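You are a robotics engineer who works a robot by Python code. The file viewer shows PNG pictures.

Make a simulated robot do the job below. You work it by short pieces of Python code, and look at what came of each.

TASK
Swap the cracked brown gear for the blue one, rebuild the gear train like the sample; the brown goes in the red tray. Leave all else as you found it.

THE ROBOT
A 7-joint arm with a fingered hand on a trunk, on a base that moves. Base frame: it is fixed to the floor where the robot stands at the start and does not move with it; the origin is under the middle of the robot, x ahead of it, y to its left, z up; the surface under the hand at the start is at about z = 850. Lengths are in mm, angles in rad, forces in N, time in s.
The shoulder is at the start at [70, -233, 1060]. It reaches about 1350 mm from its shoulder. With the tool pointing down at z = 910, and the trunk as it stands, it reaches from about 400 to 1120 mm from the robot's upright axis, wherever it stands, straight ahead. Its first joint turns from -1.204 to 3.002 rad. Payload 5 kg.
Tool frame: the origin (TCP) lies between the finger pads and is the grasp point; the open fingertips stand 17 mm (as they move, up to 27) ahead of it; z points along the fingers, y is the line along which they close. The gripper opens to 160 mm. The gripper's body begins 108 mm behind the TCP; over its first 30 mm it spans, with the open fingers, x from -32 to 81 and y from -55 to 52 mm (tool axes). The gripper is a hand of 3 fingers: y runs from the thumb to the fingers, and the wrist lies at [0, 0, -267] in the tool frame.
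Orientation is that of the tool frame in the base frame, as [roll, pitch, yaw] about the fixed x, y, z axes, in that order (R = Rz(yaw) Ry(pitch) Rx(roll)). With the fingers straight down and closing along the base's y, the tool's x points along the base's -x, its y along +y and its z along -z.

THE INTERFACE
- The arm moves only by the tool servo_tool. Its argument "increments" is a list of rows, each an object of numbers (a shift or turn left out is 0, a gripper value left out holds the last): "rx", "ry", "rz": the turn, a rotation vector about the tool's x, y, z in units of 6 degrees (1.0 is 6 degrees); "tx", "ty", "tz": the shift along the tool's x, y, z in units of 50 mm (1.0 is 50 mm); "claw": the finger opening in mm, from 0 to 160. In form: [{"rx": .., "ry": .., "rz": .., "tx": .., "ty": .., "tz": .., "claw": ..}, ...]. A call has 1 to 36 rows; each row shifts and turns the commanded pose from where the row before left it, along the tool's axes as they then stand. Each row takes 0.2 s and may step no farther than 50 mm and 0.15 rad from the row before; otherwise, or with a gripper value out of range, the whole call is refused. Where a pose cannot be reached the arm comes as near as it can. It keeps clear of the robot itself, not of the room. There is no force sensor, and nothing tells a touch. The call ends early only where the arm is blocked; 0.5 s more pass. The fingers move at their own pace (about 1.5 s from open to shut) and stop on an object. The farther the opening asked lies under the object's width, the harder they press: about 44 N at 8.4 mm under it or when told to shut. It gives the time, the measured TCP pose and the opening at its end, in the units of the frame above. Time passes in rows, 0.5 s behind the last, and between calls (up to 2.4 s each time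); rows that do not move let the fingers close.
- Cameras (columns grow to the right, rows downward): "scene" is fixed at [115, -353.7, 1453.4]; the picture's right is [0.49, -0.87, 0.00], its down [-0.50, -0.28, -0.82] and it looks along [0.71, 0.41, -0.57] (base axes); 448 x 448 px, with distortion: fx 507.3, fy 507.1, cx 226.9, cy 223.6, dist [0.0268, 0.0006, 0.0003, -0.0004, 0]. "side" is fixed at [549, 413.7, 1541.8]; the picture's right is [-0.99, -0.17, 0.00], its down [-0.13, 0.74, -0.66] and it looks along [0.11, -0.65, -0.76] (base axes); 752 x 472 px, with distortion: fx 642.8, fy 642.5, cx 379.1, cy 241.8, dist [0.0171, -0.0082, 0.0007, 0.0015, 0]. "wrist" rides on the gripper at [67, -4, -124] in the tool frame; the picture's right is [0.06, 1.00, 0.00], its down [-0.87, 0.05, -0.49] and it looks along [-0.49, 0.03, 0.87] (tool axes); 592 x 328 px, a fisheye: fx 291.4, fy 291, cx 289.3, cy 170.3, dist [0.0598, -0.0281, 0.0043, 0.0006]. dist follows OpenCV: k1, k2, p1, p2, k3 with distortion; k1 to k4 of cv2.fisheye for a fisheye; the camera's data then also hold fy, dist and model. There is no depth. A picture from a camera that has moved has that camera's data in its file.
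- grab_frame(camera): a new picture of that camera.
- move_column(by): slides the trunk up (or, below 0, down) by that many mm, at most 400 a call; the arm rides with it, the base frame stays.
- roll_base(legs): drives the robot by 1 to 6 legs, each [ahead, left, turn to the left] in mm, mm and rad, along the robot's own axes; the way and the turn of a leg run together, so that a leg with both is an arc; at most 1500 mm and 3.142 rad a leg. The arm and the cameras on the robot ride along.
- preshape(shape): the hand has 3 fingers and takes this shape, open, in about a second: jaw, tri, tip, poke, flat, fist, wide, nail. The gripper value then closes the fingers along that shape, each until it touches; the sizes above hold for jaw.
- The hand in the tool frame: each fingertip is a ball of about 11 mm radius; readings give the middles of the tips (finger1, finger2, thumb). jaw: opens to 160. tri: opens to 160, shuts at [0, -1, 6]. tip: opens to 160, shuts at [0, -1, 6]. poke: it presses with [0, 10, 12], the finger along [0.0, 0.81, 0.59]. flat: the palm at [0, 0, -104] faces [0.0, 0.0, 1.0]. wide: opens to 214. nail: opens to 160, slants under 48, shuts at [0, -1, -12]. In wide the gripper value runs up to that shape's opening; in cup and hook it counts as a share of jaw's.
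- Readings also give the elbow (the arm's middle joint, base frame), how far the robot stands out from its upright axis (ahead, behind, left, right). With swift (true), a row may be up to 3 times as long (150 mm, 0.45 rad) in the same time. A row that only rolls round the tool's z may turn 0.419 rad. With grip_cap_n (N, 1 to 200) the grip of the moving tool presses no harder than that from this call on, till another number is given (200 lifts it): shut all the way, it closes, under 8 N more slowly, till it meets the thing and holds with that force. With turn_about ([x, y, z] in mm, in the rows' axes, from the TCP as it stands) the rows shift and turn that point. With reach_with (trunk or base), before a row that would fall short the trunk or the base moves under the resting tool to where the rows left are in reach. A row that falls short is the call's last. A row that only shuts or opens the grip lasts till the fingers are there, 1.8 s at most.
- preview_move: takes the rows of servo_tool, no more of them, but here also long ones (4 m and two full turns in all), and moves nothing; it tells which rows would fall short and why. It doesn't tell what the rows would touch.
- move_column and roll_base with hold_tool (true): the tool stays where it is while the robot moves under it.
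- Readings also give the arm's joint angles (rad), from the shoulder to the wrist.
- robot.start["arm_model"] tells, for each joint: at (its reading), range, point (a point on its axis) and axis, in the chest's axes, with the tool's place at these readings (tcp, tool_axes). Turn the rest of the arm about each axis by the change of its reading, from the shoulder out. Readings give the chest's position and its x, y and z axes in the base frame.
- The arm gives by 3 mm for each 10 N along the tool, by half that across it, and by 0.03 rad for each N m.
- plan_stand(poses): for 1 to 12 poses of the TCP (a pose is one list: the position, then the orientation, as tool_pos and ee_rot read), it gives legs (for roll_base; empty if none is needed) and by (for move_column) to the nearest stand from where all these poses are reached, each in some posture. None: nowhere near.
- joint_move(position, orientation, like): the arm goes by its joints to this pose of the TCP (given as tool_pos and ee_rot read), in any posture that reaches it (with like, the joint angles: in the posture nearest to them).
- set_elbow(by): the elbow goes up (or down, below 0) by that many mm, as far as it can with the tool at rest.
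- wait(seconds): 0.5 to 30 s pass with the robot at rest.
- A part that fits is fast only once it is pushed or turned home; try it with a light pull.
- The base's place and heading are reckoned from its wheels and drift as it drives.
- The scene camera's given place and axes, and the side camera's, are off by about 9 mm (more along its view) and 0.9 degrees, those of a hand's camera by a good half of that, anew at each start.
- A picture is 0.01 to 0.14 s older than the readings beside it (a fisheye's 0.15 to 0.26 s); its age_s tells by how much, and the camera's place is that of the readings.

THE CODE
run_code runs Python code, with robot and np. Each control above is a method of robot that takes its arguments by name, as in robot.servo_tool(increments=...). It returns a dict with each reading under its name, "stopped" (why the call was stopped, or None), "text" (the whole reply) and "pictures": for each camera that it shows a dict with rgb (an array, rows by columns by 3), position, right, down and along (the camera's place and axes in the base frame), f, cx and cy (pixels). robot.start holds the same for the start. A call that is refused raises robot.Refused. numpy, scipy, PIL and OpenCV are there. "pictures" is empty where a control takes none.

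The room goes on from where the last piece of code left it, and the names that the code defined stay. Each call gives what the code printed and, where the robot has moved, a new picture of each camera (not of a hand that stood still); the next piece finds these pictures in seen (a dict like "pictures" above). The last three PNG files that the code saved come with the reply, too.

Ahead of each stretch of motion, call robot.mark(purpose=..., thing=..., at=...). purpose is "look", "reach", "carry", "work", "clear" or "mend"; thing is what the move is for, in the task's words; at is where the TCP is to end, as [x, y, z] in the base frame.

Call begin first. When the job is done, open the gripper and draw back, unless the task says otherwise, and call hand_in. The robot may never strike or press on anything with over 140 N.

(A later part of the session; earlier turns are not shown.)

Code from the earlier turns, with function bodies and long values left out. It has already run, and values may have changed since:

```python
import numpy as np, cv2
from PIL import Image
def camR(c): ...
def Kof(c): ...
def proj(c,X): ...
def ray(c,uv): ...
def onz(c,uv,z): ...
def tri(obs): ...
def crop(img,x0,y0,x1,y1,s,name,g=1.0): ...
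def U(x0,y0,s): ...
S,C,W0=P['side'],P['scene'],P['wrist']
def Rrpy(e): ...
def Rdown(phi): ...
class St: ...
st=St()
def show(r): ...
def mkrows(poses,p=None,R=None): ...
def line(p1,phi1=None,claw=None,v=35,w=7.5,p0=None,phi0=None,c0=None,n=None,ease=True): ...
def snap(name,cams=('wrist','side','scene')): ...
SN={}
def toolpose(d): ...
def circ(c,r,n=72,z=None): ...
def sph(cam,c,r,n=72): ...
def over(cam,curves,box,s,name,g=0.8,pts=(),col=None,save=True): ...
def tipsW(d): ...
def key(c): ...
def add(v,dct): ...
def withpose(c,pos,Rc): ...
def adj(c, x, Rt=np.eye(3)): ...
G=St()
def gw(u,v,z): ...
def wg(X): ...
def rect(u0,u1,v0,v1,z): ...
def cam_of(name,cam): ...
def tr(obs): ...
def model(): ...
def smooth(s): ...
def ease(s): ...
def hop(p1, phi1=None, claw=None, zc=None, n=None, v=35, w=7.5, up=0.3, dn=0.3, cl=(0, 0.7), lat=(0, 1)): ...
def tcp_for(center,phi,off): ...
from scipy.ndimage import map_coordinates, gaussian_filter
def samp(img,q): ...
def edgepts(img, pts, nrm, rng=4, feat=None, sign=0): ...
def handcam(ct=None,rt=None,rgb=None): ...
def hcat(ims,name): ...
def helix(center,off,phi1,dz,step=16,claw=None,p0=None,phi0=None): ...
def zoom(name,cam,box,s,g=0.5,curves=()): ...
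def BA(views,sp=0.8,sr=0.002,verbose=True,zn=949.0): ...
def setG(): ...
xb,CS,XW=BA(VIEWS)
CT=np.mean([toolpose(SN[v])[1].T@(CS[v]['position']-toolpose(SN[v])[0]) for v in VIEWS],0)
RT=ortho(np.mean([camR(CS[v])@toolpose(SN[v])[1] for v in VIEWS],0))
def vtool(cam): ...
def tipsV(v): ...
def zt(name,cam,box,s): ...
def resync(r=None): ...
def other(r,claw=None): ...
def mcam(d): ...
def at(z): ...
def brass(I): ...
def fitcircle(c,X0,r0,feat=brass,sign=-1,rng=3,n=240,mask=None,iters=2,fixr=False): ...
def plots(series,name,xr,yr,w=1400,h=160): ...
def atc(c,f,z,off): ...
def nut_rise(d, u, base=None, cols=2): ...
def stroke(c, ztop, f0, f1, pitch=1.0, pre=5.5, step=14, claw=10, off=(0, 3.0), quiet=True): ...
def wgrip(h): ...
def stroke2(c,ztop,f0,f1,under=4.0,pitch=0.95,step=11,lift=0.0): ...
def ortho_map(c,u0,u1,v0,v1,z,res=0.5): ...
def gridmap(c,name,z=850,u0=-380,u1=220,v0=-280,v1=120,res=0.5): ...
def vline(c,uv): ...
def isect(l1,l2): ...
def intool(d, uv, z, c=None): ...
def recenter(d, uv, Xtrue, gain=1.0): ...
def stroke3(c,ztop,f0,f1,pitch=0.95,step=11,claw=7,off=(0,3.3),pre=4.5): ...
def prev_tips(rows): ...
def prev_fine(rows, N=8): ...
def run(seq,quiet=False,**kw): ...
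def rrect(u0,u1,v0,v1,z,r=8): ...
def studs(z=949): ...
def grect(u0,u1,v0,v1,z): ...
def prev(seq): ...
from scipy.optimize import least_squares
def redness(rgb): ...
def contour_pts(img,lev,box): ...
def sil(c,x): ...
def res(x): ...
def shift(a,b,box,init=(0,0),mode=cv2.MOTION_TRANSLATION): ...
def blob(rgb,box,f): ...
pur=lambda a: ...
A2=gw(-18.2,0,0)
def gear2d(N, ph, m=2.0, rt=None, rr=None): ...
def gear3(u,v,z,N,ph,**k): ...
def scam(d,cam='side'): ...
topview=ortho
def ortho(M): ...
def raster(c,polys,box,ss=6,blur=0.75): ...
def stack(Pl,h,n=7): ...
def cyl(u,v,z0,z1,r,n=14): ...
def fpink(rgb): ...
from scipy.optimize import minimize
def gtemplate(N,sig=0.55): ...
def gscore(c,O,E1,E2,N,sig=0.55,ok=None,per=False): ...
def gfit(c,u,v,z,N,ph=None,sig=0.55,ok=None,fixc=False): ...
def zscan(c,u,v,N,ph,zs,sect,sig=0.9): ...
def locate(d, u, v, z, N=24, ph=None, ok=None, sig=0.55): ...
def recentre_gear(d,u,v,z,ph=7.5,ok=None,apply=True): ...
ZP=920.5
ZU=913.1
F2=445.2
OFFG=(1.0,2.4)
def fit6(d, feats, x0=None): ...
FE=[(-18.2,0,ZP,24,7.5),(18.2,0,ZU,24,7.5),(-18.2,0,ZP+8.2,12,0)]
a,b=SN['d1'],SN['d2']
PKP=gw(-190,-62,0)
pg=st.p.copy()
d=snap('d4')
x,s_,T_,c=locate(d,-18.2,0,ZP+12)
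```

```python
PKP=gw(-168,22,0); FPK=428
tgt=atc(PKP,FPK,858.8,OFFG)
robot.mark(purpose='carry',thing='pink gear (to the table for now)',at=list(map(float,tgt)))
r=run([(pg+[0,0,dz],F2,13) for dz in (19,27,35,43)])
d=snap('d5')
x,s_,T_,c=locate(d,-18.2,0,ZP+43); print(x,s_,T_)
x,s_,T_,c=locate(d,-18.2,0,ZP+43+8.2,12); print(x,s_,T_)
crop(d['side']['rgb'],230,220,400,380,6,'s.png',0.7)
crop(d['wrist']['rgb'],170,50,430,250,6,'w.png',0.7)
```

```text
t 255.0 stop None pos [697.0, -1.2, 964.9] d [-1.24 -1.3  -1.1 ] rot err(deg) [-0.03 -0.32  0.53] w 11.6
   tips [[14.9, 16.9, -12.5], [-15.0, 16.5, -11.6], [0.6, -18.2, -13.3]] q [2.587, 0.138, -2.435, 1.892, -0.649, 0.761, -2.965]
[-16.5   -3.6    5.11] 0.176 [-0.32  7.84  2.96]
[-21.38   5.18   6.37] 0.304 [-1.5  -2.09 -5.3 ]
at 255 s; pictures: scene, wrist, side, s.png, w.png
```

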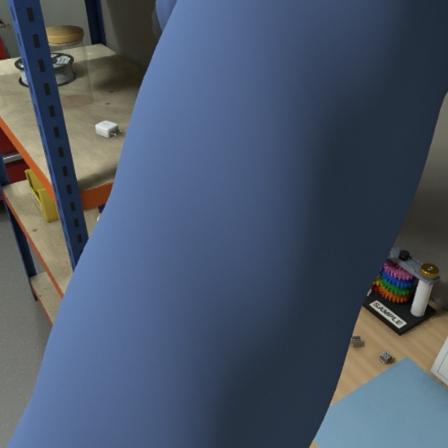

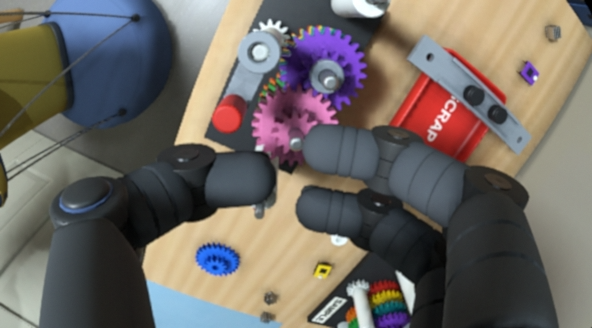

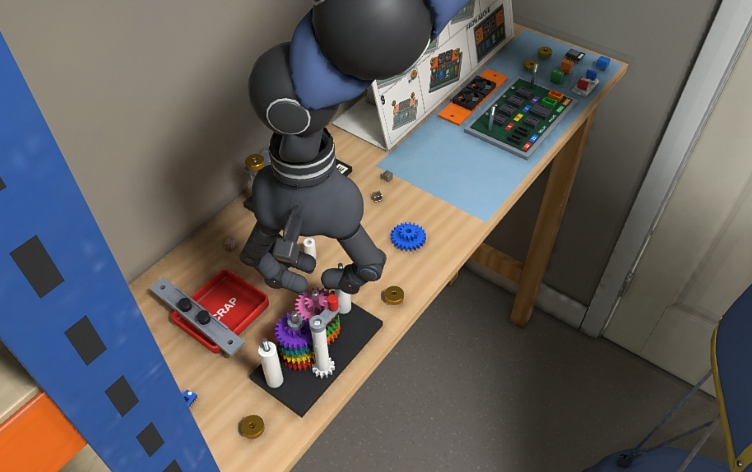

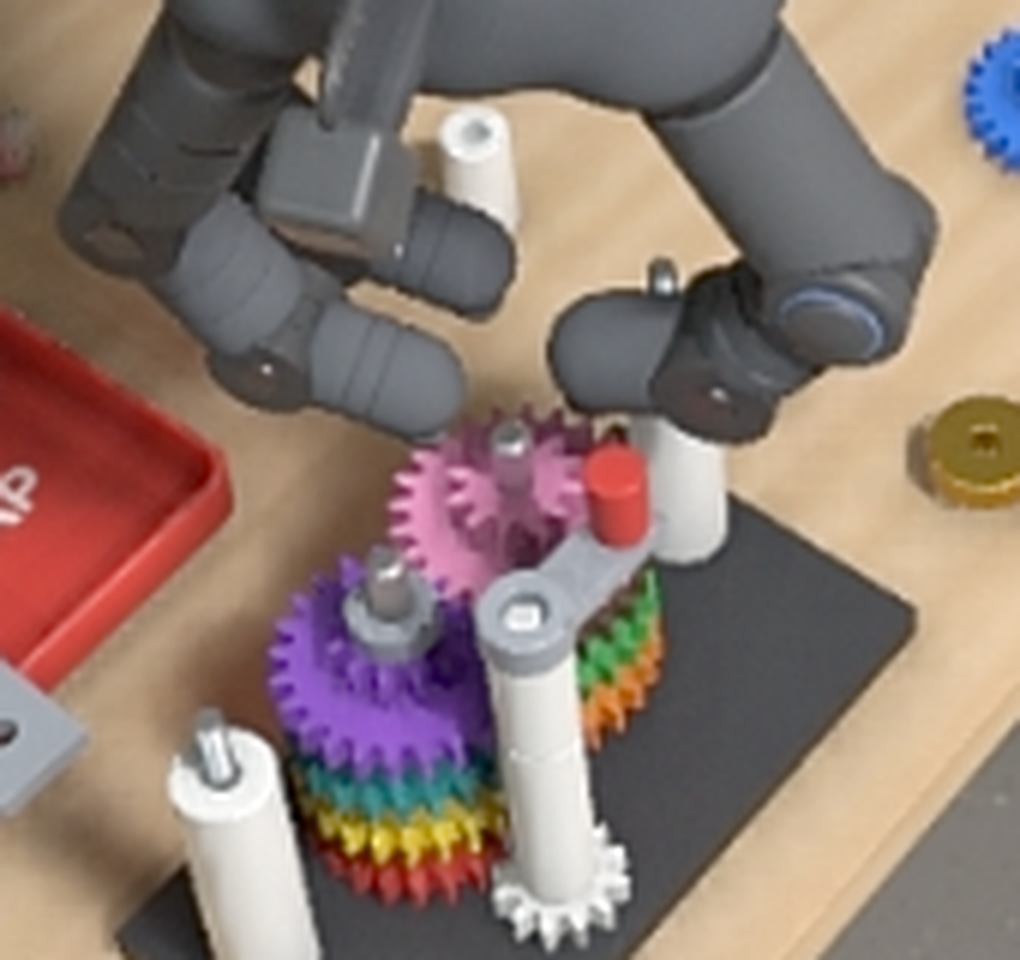

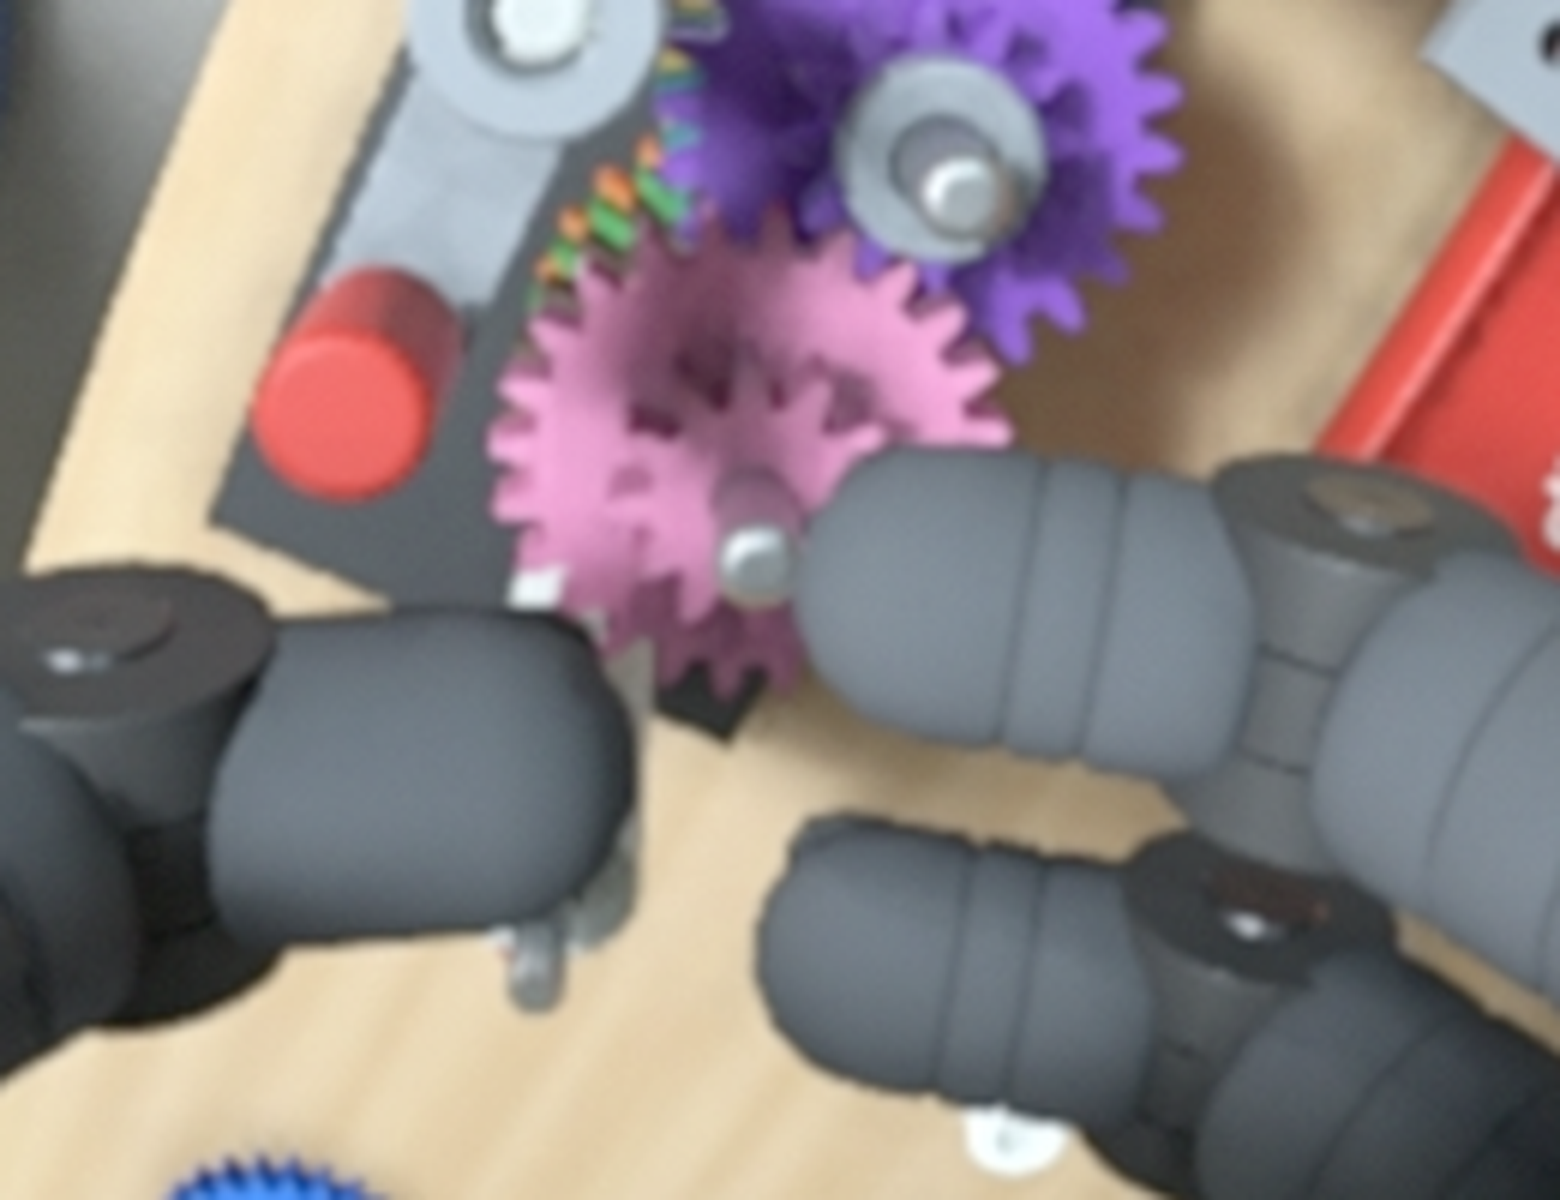

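```python
for n in ('d0','d1','d2','d3','d4','d5'):
    d=SN[n]; x,s_,T_,c=locate(d,18.2,0,ZU,24,7.5,sig=0.45); p,R=vtool(c)
    # use commanded height to avoid reading noise
    dz=d['cmd'][0][2]+0.4-p[2] if n!='d2' else 0
    x,s_,T_,c=locate(d,18.2,0,ZU-dz,24,x[2],sig=0.45)
    pv=p+gw(18.2,0,0)-gw(x[0],x[1],0)
    print(n,x,s_,'axle2 in tool',np.round(R.T@(gw(-18.2,0,p[2]-3)-pv),2)[:2],'cmd',d['cmd'][0],'read',d['r']['tool_pos'])
print(locate(SN['d5'],-18.2,0,ZP)[:2])
hcat([zoom(n,'wrist',(235,110,355,230),8,0.55) for n in ('d3','d4')],'w.png')
hcat([zoom(n,'side',(280,270,350,330),13,0.55) for n in ('d3','d4')],'s.png')
```

```text
d0 [17.77  0.18  7.28] 0.502 axle2 in tool [-1.4   1.27] cmd [700.68   0.92 988.  ] read [699.1, 0.9, 986.7]
d1 [18.96  0.52  7.24] 0.503 axle2 in tool [1.97 0.96] cmd [698.16   0.12 944.  ] read [699.8, -2.3, 944.0]
d2 [18.09  0.17  7.22] 0.46 axle2 in tool [0.57 1.72] cmd [698.24   0.1  922.2 ] read [698.5, 0.1, 924.4]
d3 [18.31  2.13  5.32] 0.47 axle2 in tool [0.91 1.71] cmd [698.24   0.1  923.  ] read [699.5, -0.8, 923.3]
d4 [17.66  0.74  5.57] 0.446 axle2 in tool [0.07 2.85] cmd [698.24   0.1  935.  ] read [697.4, 0.2, 935.1]
d5 [19.34  0.01  7.  ] 0.509 axle2 in tool [0.54 4.29] cmd [698.24   0.1  966.  ] read [697.0, -1.2, 964.9]
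(array([-17.08,   0.3 ,   5.29]), np.float64(0.478))
at 255 s; pictures: w.png, s.png
```

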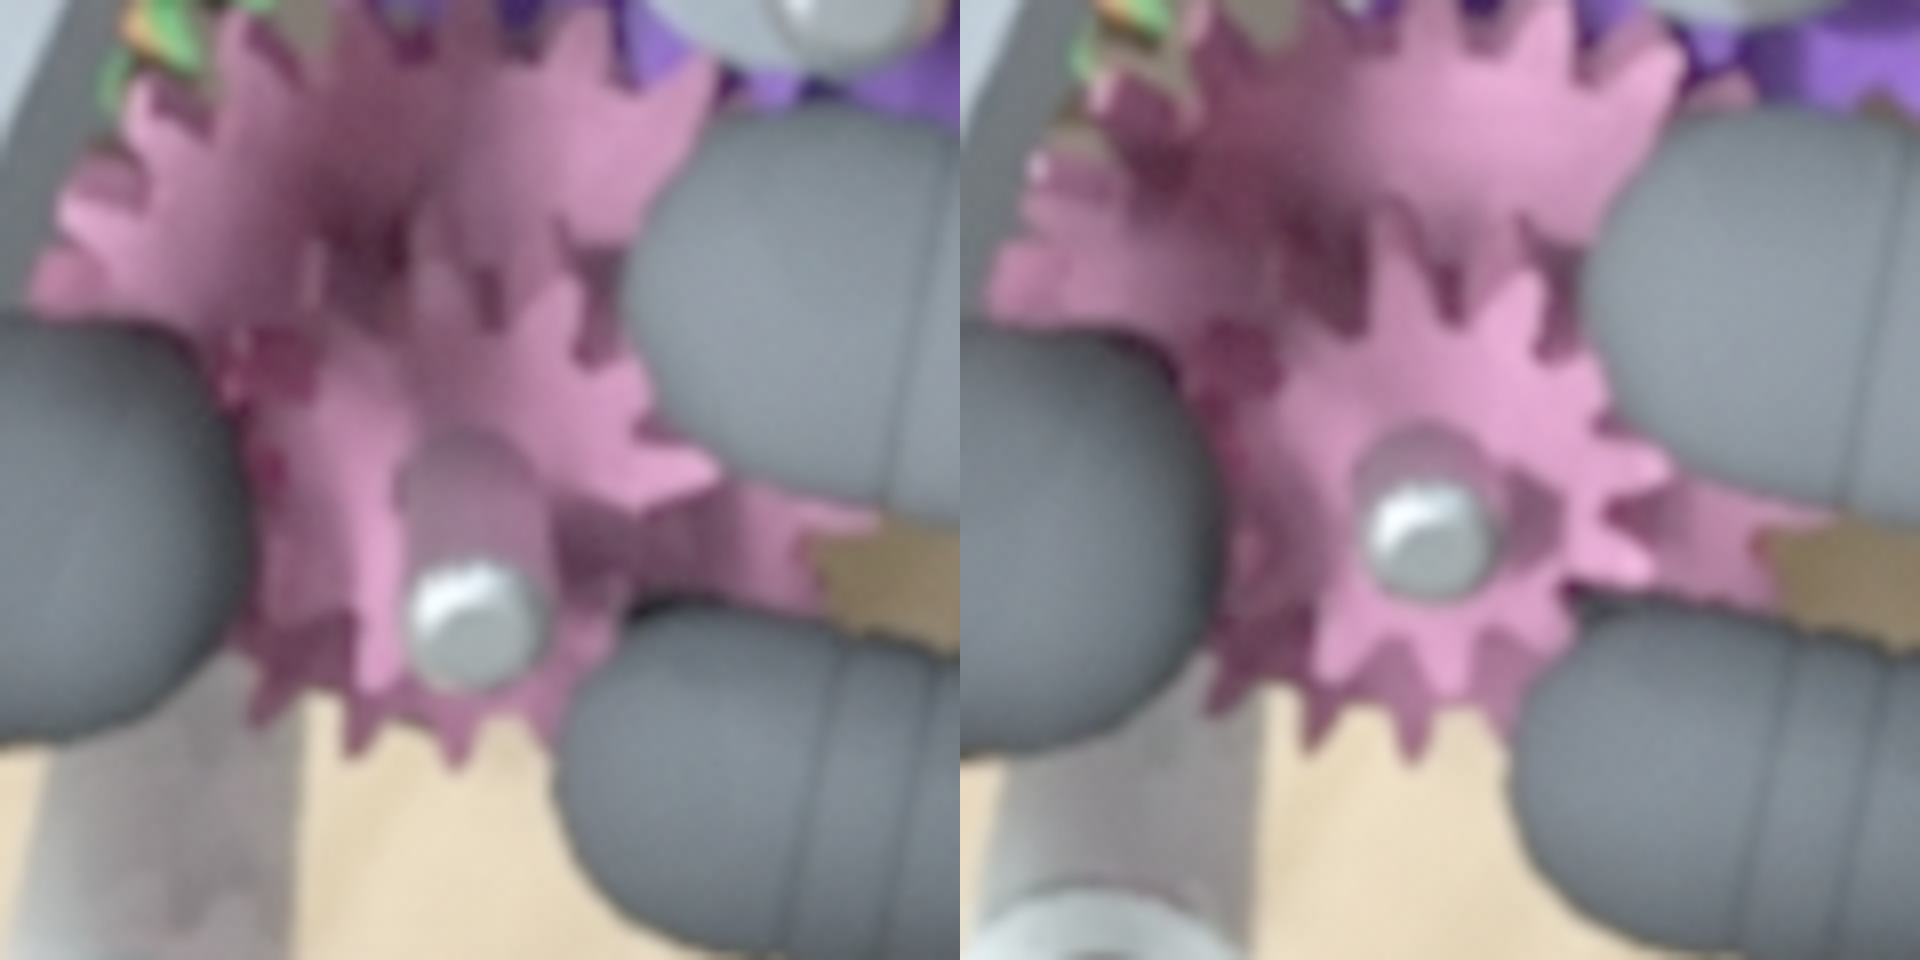

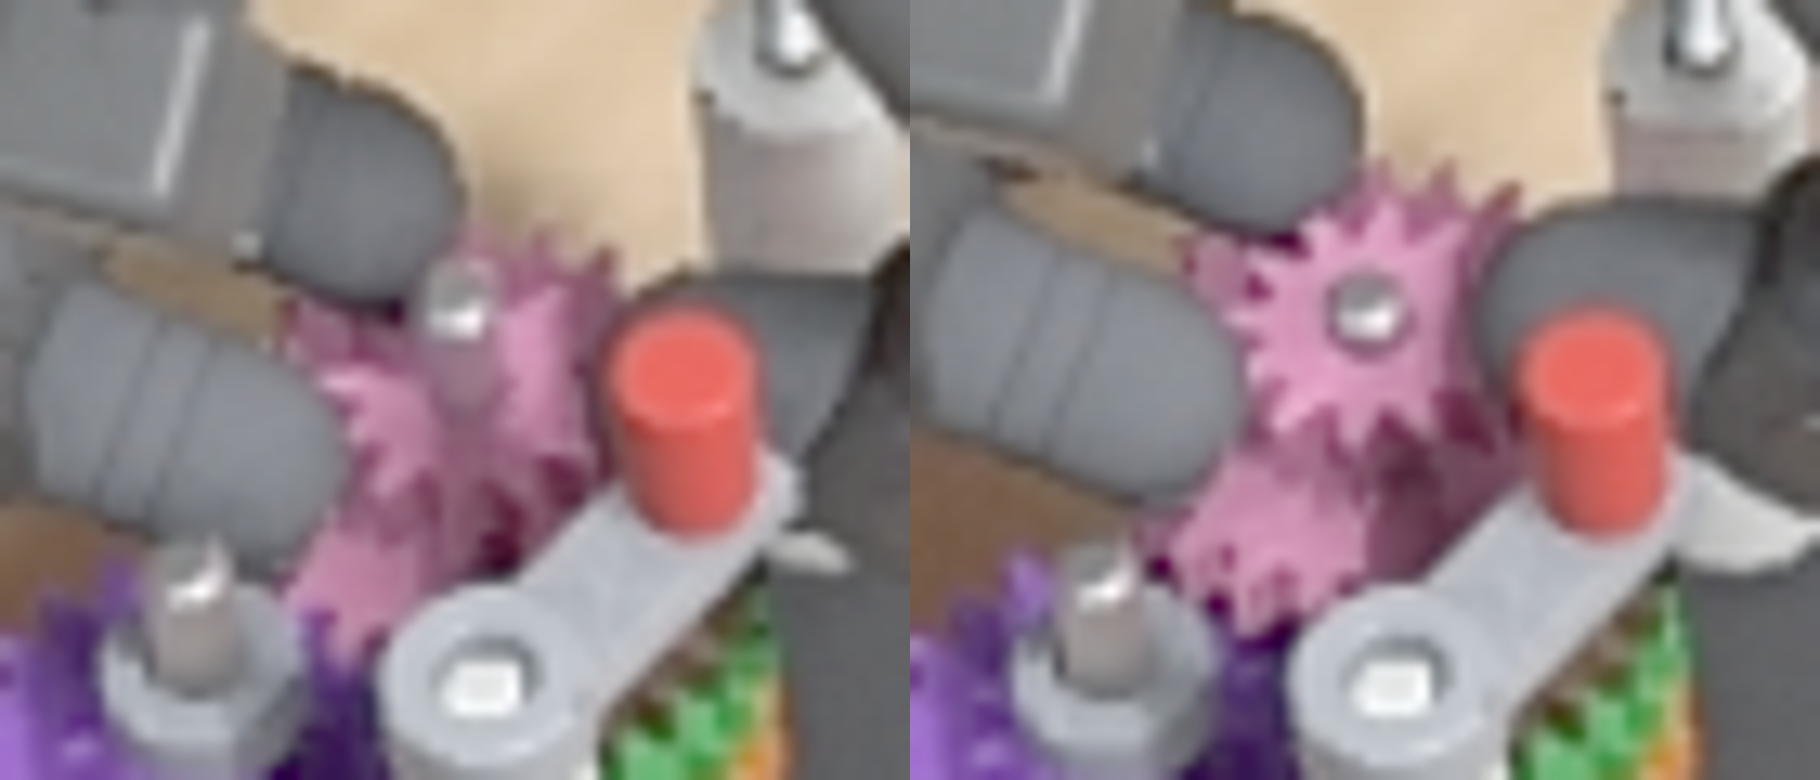

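```python
def ccam(d,dz=0.4):
    # wrist camera at the commanded pose (no reading noise), with the read tilt
    R=vtool(mcam(d))[1]; p=d['cmd'][0]+[0,0,dz]
    c=withpose(W0,p+R@CT,RT@R.T); c['rgb']=d['wrist']['rgb']; return c,p,R
print(np.abs(camR(ccam(SN['d3'])[0])-camR(mcam(SN['d3']))).max())
ims=[]
for n in ('d0','d1','d2','d3','d4','d5'):
    c,p,R=ccam(SN[n],0.4 if n!='d2' else 1.8)
    a=topview(c,-18.2,0,8,943,0.05,0.9,curves=[circ(gw(-18.2,0,943),3),circ(gw(-18.2,0,943),4)])
    b=topview(c,18.2,0,8,943,0.05,0.9,curves=[circ(gw(18.2,0,943),3),circ(gw(18.2,0,943),4)])
    e=topview(c,18.4,36.45,12,959,0.075,0.9,curves=[circ(gw(18.4,36.45,959),9)])
    im=Image.new('RGB',(320,960)); im.paste(a,(0,0)); im.paste(b,(0,320)); im.paste(e,(0,640)); ims.append(im)
hcat(ims,'w.png')
```

```text
4.440892098500626e-16
at 255 s; pictures: w.png
```

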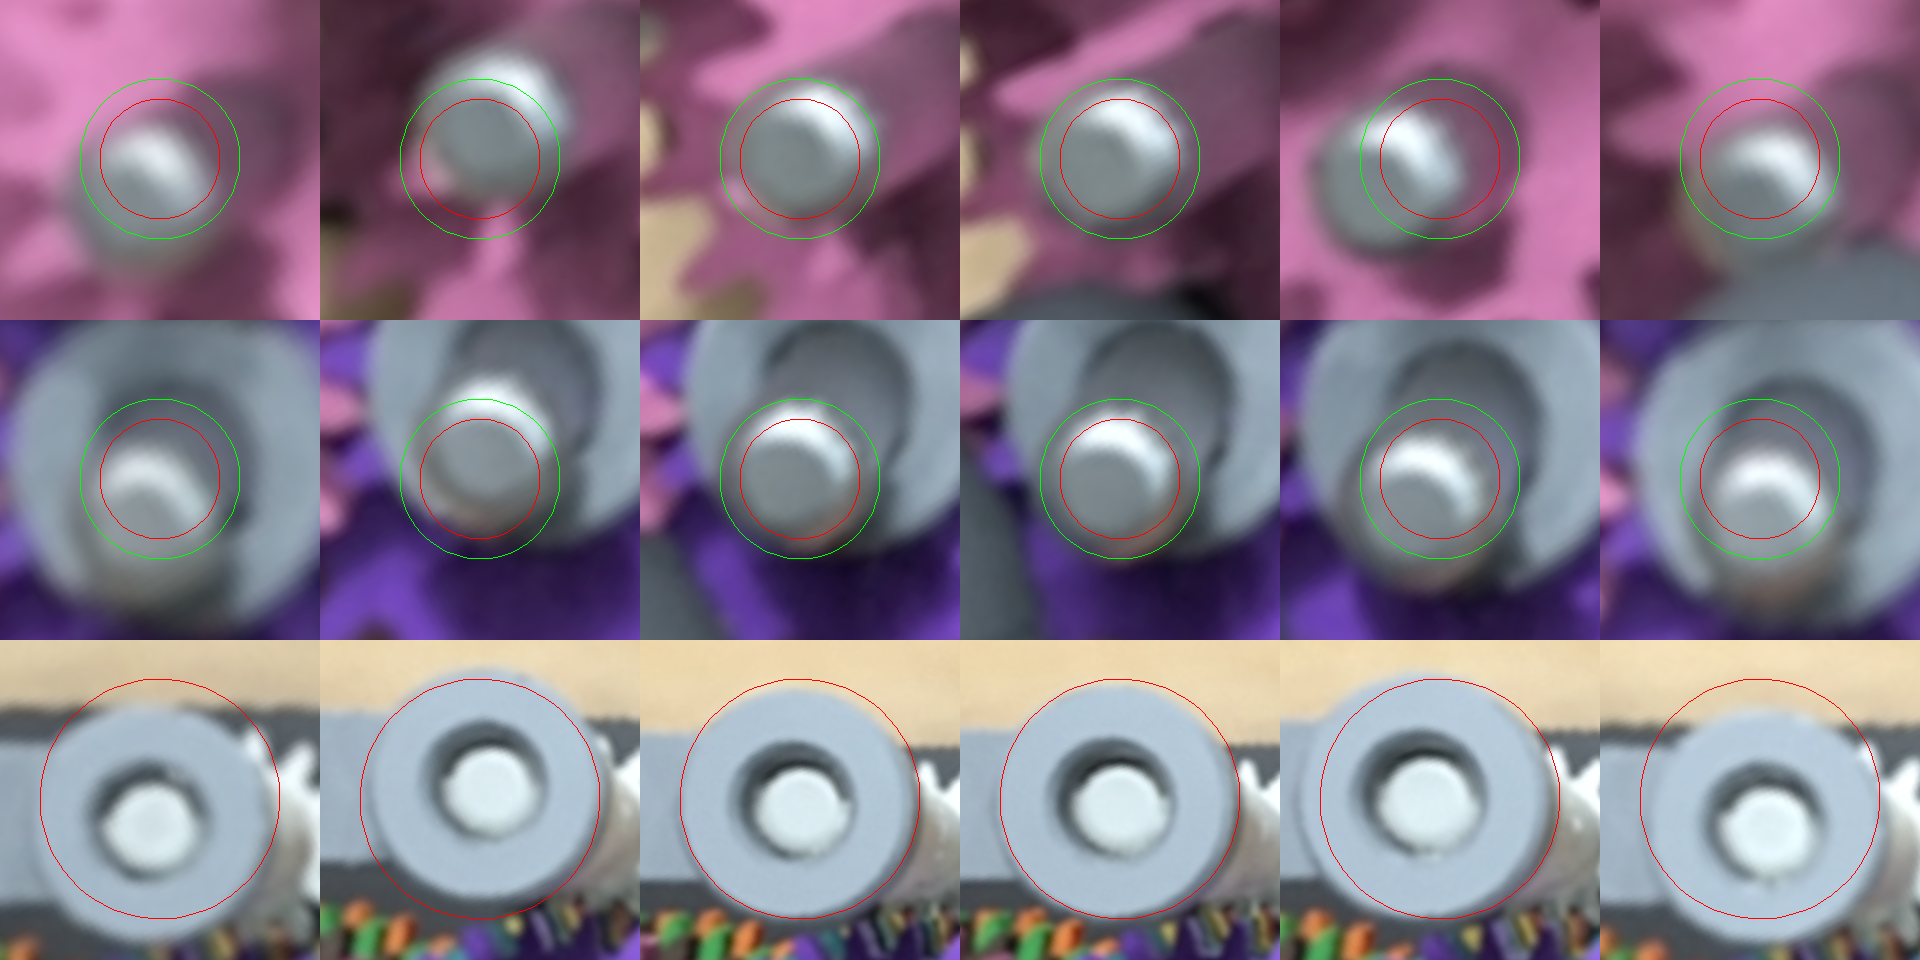

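```python
d=snap('d5b'); print(d['r']['tool_pos'],d['r']['ee_rot'],d['r']['clock'],SN['d5']['r']['tool_pos'],SN['d5']['r']['clock'],d['r']['fingertips'])
print([SN[n]['wrist'].get('age_s') for n in ('d1','d2','d3','d4','d5','d5b')],[SN[n]['r']['clock'] for n in ('d1','d2','d3','d4','d5','d5b')])
for box in ((238,32,280,70),(310,58,345,95),(250,95,300,140),(410,40,440,75)):
    print(shift(SN['d5']['wrist']['rgb'],d['wrist']['rgb'],box))
print(shift(SN['d5']['side']['rgb'],d['side']['rgb'],(272,234,298,262)))
hcat([zoom(n,'wrist',(200,20,400,220),4,0.7) for n in ('d5','d5b')],'w.png')
```

```text
[697.0, -1.2, 964.9] [3.136, 0.0, 1.496] 255.0 [697.0, -1.2, 964.9] 255.0 [[14.9, 16.9, -12.5], [-15.0, 16.5, -11.6], [0.6, -18.2, -13.3]]
[0.227, 0.222, 0.233, 0.212, 0.223, 0.223] [250.4, 251.5, 252.8, 253.7, 255.0, 255.0]
(array([-0.01,  0.01]), 0.997)
(array([-0.01, -0.01]), 0.998)
(array([-0.02, -0.02]), 0.999)
(array([0.02, 0.  ]), 0.999)
(array([-0.1 ,  0.02]), 0.99)
at 255 s; pictures: w.png
```

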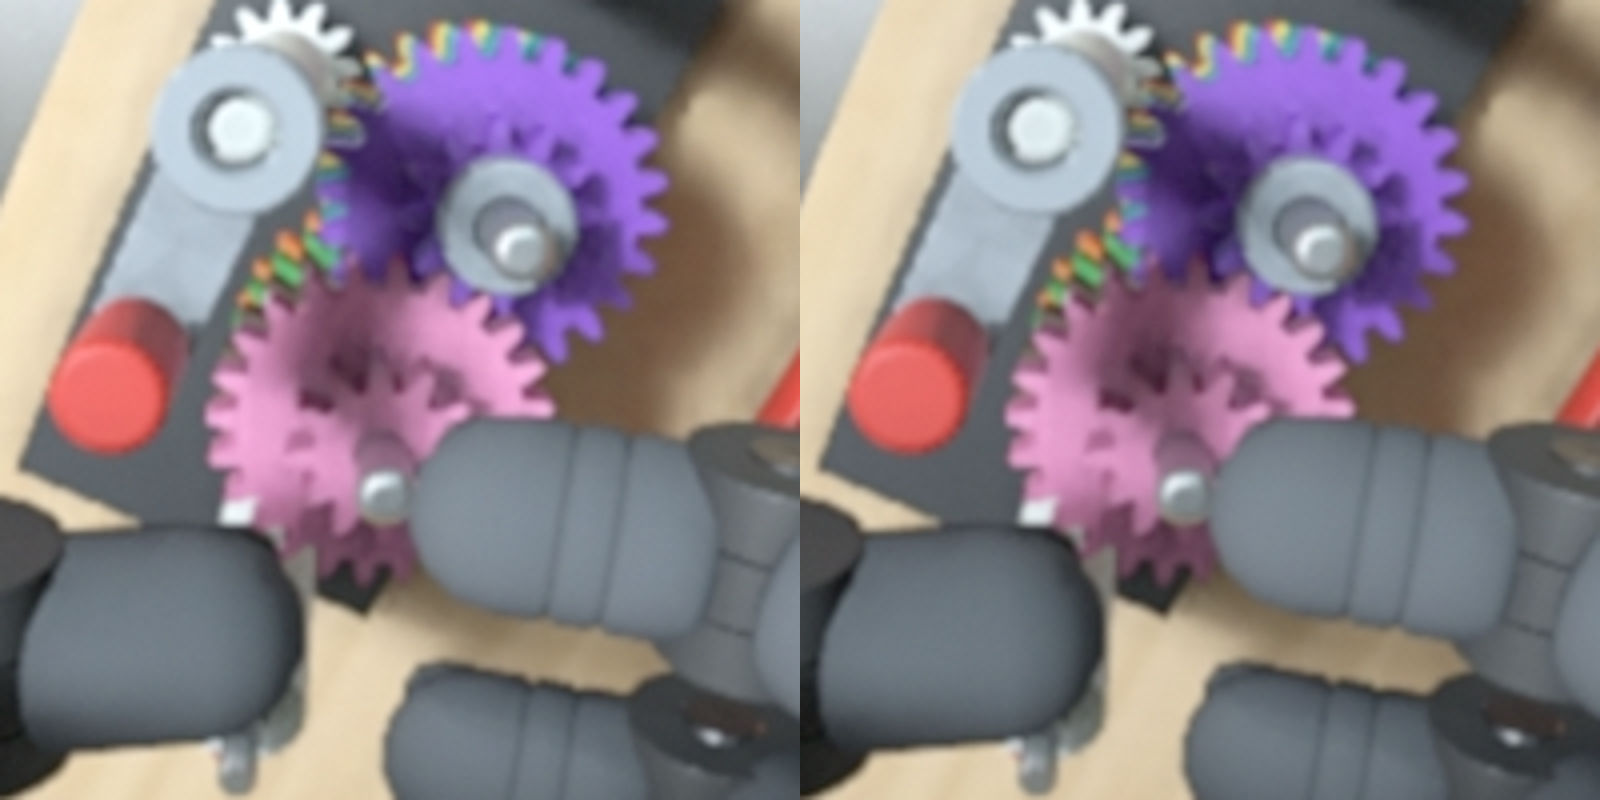

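```python
other(robot.wait(seconds=0.5)); d=snap('d5c')
for box in ((238,32,280,70),(310,58,345,95),(250,95,300,140),(410,40,440,75)):
    print(shift(SN['d5']['wrist']['rgb'],d['wrist']['rgb'],box))
print(shift(SN['d5']['side']['rgb'],d['side']['rgb'],(272,234,298,262)))
ims=[]
for n in ('d2','d3','d5','d5c'):
    c,p,R=ccam(SN[n],0.4 if n!='d2' else 1.8)
    a=topview(c,-18.2,0,8,943,0.05,0.9,curves=[circ(gw(-18.2,0,943),3),circ(gw(-18.2,0,943),4)])
    b=topview(c,18.2,0,8,943,0.05,0.9,curves=[circ(gw(18.2,0,943),3),circ(gw(18.2,0,943),4)])
    e=topview(c,18.4,36.45,12,959,0.075,0.9,curves=[circ(gw(18.4,36.45,959),9)])
    im=Image.new('RGB',(320,960)); im.paste(a,(0,0)); im.paste(b,(0,320)); im.paste(e,(0,640)); ims.append(im)
hcat(ims,'w.png')
```

```text
t 255.5 stop None pos [696.9, -1.2, 964.9] d [-1.34 -1.3  -1.1 ] rot err(deg) [-0.03 -0.32  0.53] w 12.2
   tips [[14.9, 16.9, -12.5], [-15.0, 16.5, -11.6], [0.6, -18.2, -13.3]] q [2.587, 0.138, -2.435, 1.892, -0.649, 0.761, -2.965]
(array([-1.46, -0.57]), 0.989)
(array([-1.  , -0.53]), 0.987)
(array([-0.97, -0.59]), 0.992)
(array([-0.34, -0.5 ]), 0.998)
(array([-0.7 , -0.25]), 0.981)
at 255 s; pictures: scene, wrist, side, w.png
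```

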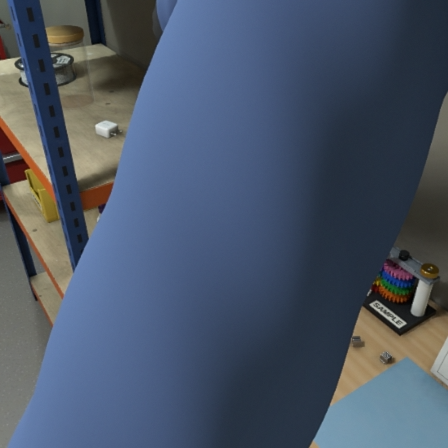

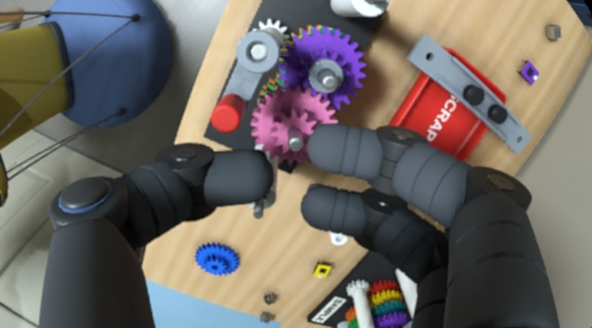

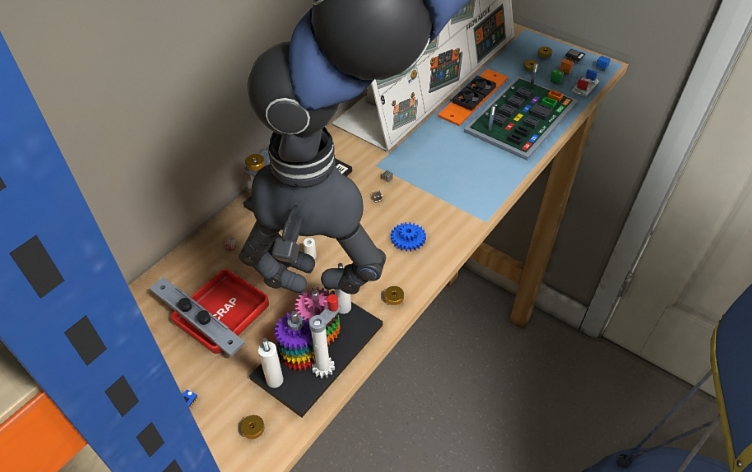

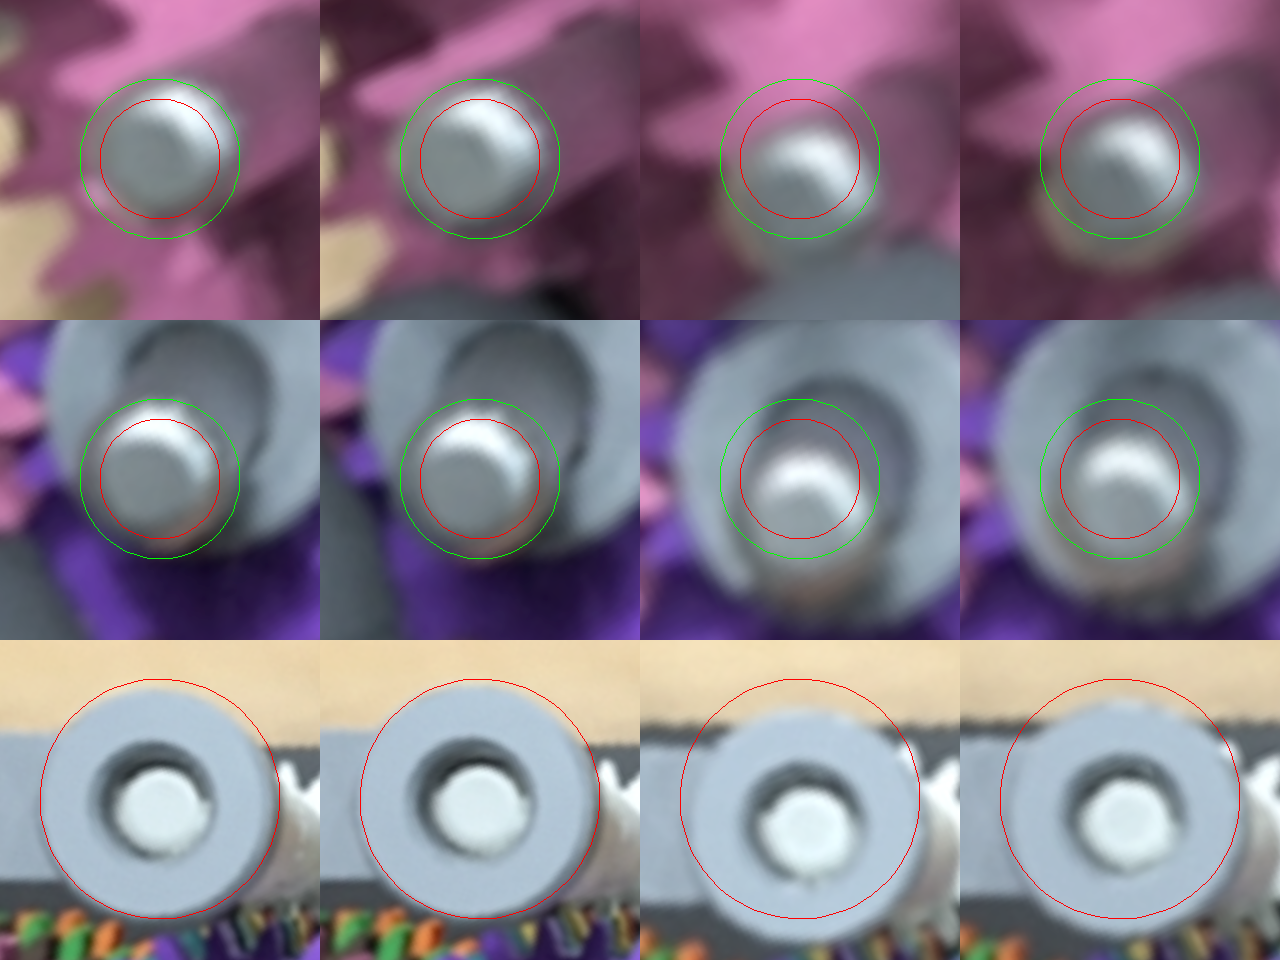

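```python
def hubfit(d):
    c=mcam(d); X,r_,E,ok,s_=fitcircle(c,gw(18.4,36.45,959),9,feat=None,sign=0,rng=3,mask=lambda a:((a-G.ang)%360>30)&((a-G.ang)%360<130)|((a-G.ang)%360>240)&((a-G.ang)%360<300),iters=3)
    return X,r_,c
def phot(d,ref,patches,x0):
    # hand shift (3 dof) that maps flat patches of the reference picture onto this one
    cr=mcam(ref); c0=mcam(d); Ir=gaussian_filter(ref['wrist']['rgb'].astype(float),(.7,.7,0)); I0=gaussian_filter(d['wrist']['rgb'].astype(float),(.5,.5,0))
    T_=[samp(Ir,proj(cr,P_)[None])[0] for P_ in patches]
    def rs(x):
        c=dict(c0); c['position']=c0['position']+x; o_=[]
        for P_,t in zip(patches,T_):
            v=samp(I0,proj(c,P_)[None])[0]; v=(v-v.mean(0))/v.std(); t=(t-t.mean(0))/t.std(); o_.append((v-t).ravel())
        return np.concatenate(o_)
    so=least_squares(rs,x0,loss='soft_l1',f_scale=0.4,diff_step=None,x_scale=1,jac=lambda x:np.stack([(rs(x+e*.1)-rs(x-e*.1))/.2 for e in np.eye(3)],1))
    return vtool(c0)[0]+so.x
def disc(u,v,z,r0,r1,step=0.4,a0=0,a1=360):
    g_=np.mgrid[-r1:r1:step,-r1:r1:step].reshape(2,-1).T; rr_=np.hypot(*g_.T); an=np.degrees(np.arctan2(g_[:,1],g_[:,0]))
    g_=g_[(rr_>=r0)&(rr_<=r1)&((an-a0)%360<=a1-a0)]
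    return G.o+np.outer(g_[:,0]+u,G.u)+np.outer(g_[:,1]+v,G.v)+[0,0,z]
PATCH=[disc(18.4,36.45,959,3,10.2),disc(18.2,0,943,0,3.8,.2),disc(-18.2,0,943,0,3.5,.2),disc(-8.7,36.5,974,4,7.5,.3,60,300),disc(-65.82,0,930,6,11.5,.4,250,330)]
ref=SN['d5c']; pr=vtool(mcam(ref))[0]
for n in ('d0','d1','d2','d3','d4','d5','d5c'):
    p_=phot(SN[n],ref,PATCH[:4],SN[n]['cmd'][0]-vtool(mcam(SN[n]))[0]+(pr-ref['cmd'][0])); print(n,'error relative to d5c',p_-pr-(SN[n]['cmd'][0]-ref['cmd'][0]))
print(fit6(ref,[(-18.2,0,ZP,24,5.5),(18.2,0,ZU,24,7)],[0,-1,0,0]))
a,b=SN['d3'],SN['d5c']
for box,z in (((274,262,300,291),1045),((265,200,345,262),1065)):
    c=np.array([(box[0]+box[2])/2,(box[1]+box[3])/2]); X=onz(CS['side'],c,z); e=proj(CS['side'],X+[-1.2,0,43])[0]-c
    print(shift(a['side']['rgb'],b['side']['rgb'],box,e),'expected',e,'per mm z',proj(CS['side'],X+[0,0,1])[0]-c)
```

```text
d0 error relative to d5c [0.1  1.29 0.25]
d1 error relative to d5c [ 2.46 -1.02  2.16]
d2 error relative to d5c [1.57 0.63 4.16]
d3 error relative to d5c [1.53 0.36 0.96]
d4 error relative to d5c [ 1.53  0.25 -3.23]
d5 error relative to d5c [-0.53  0.28  0.04]
d5c error relative to d5c [ 0.   -0.    0.03]
(array([696.99,   0.32, 966.32]), np.float64(-0.11578225961227566), np.float64(0.9646345376968384))
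(array([ -4.14, -27.87]), 0.838) expected [ -3.93 -27.65] per mm z [-0.11 -0.61]
(array([ -2.14, -32.73]), 0.936) expected [ -2.89 -29.51] per mm z [-0.09 -0.66]
at 255 s; pictures: none, as the robot has not moved
```

```python
def settle(name,t=0.5):
    r=robot.wait(seconds=t); st.last=r; show(r); return snap(name)
REF=SN['d5c']; PREF=np.array([696.99,0.32,966.32]); _pr=vtool(mcam(REF))[0]
def where(d,patches=None,init=None):
    patches=PATCH[:4] if patches is None else patches
    p0=d['cmd'][0] if init is None else init
    p_=phot(d,REF,patches,p0-vtool(mcam(d))[0]+(_pr-PREF))-_pr+PREF
    print('hand at',p_,'off cmd by',p_-d['cmd'][0]); return p_
robot.mark(purpose='mend',thing='pink gear (slipped back down its axle; pinch it anew)',at=list(map(float,atc(A2,F2,921,OFFG))))
p2=atc(A2,F2,920.8,OFFG); p1=p2+[0,0,22]
r=run(line(p1,F2,30,n=3,ease=False)+line(p2,F2,30,p0=p1,c0=30,n=5),grip_cap_n=200)
d=settle('d6'); where(d)
crop(d['side']['rgb'],230,240,400,400,6,'s.png',0.7)
crop(d['wrist']['rgb'],170,50,430,250,6,'w.png',0.7)
```

```text
t 257.3 stop None pos [698.3, -0.1, 922.1] d [ 0.06 -0.2   1.3 ] rot err(deg) [-0.03 -0.32  0.53] w 27.5
   tips [[15.0, 24.8, -11.6], [-15.0, 25.4, -12.5], [0.0, -27.3, -13.0]] q [2.538, 0.127, -2.449, 1.915, -0.623, 0.689, -2.944]
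t 257.8 stop None pos [698.1, -0.3, 922.0] d [-0.14 -0.4   1.2 ] rot err(deg) [-0.03 -0.32  0.53] w 27.5
   tips [[15.0, 24.8, -11.6], [-15.0, 25.4, -12.5], [0.0, -27.3, -13.0]] q [2.538, 0.127, -2.449, 1.915, -0.621, 0.689, -2.944]
hand at [698.1    0.87 922.35] off cmd by [-0.14  0.77  1.55]
at 258 s; pictures: scene, wrist, side, s.png, w.png
```

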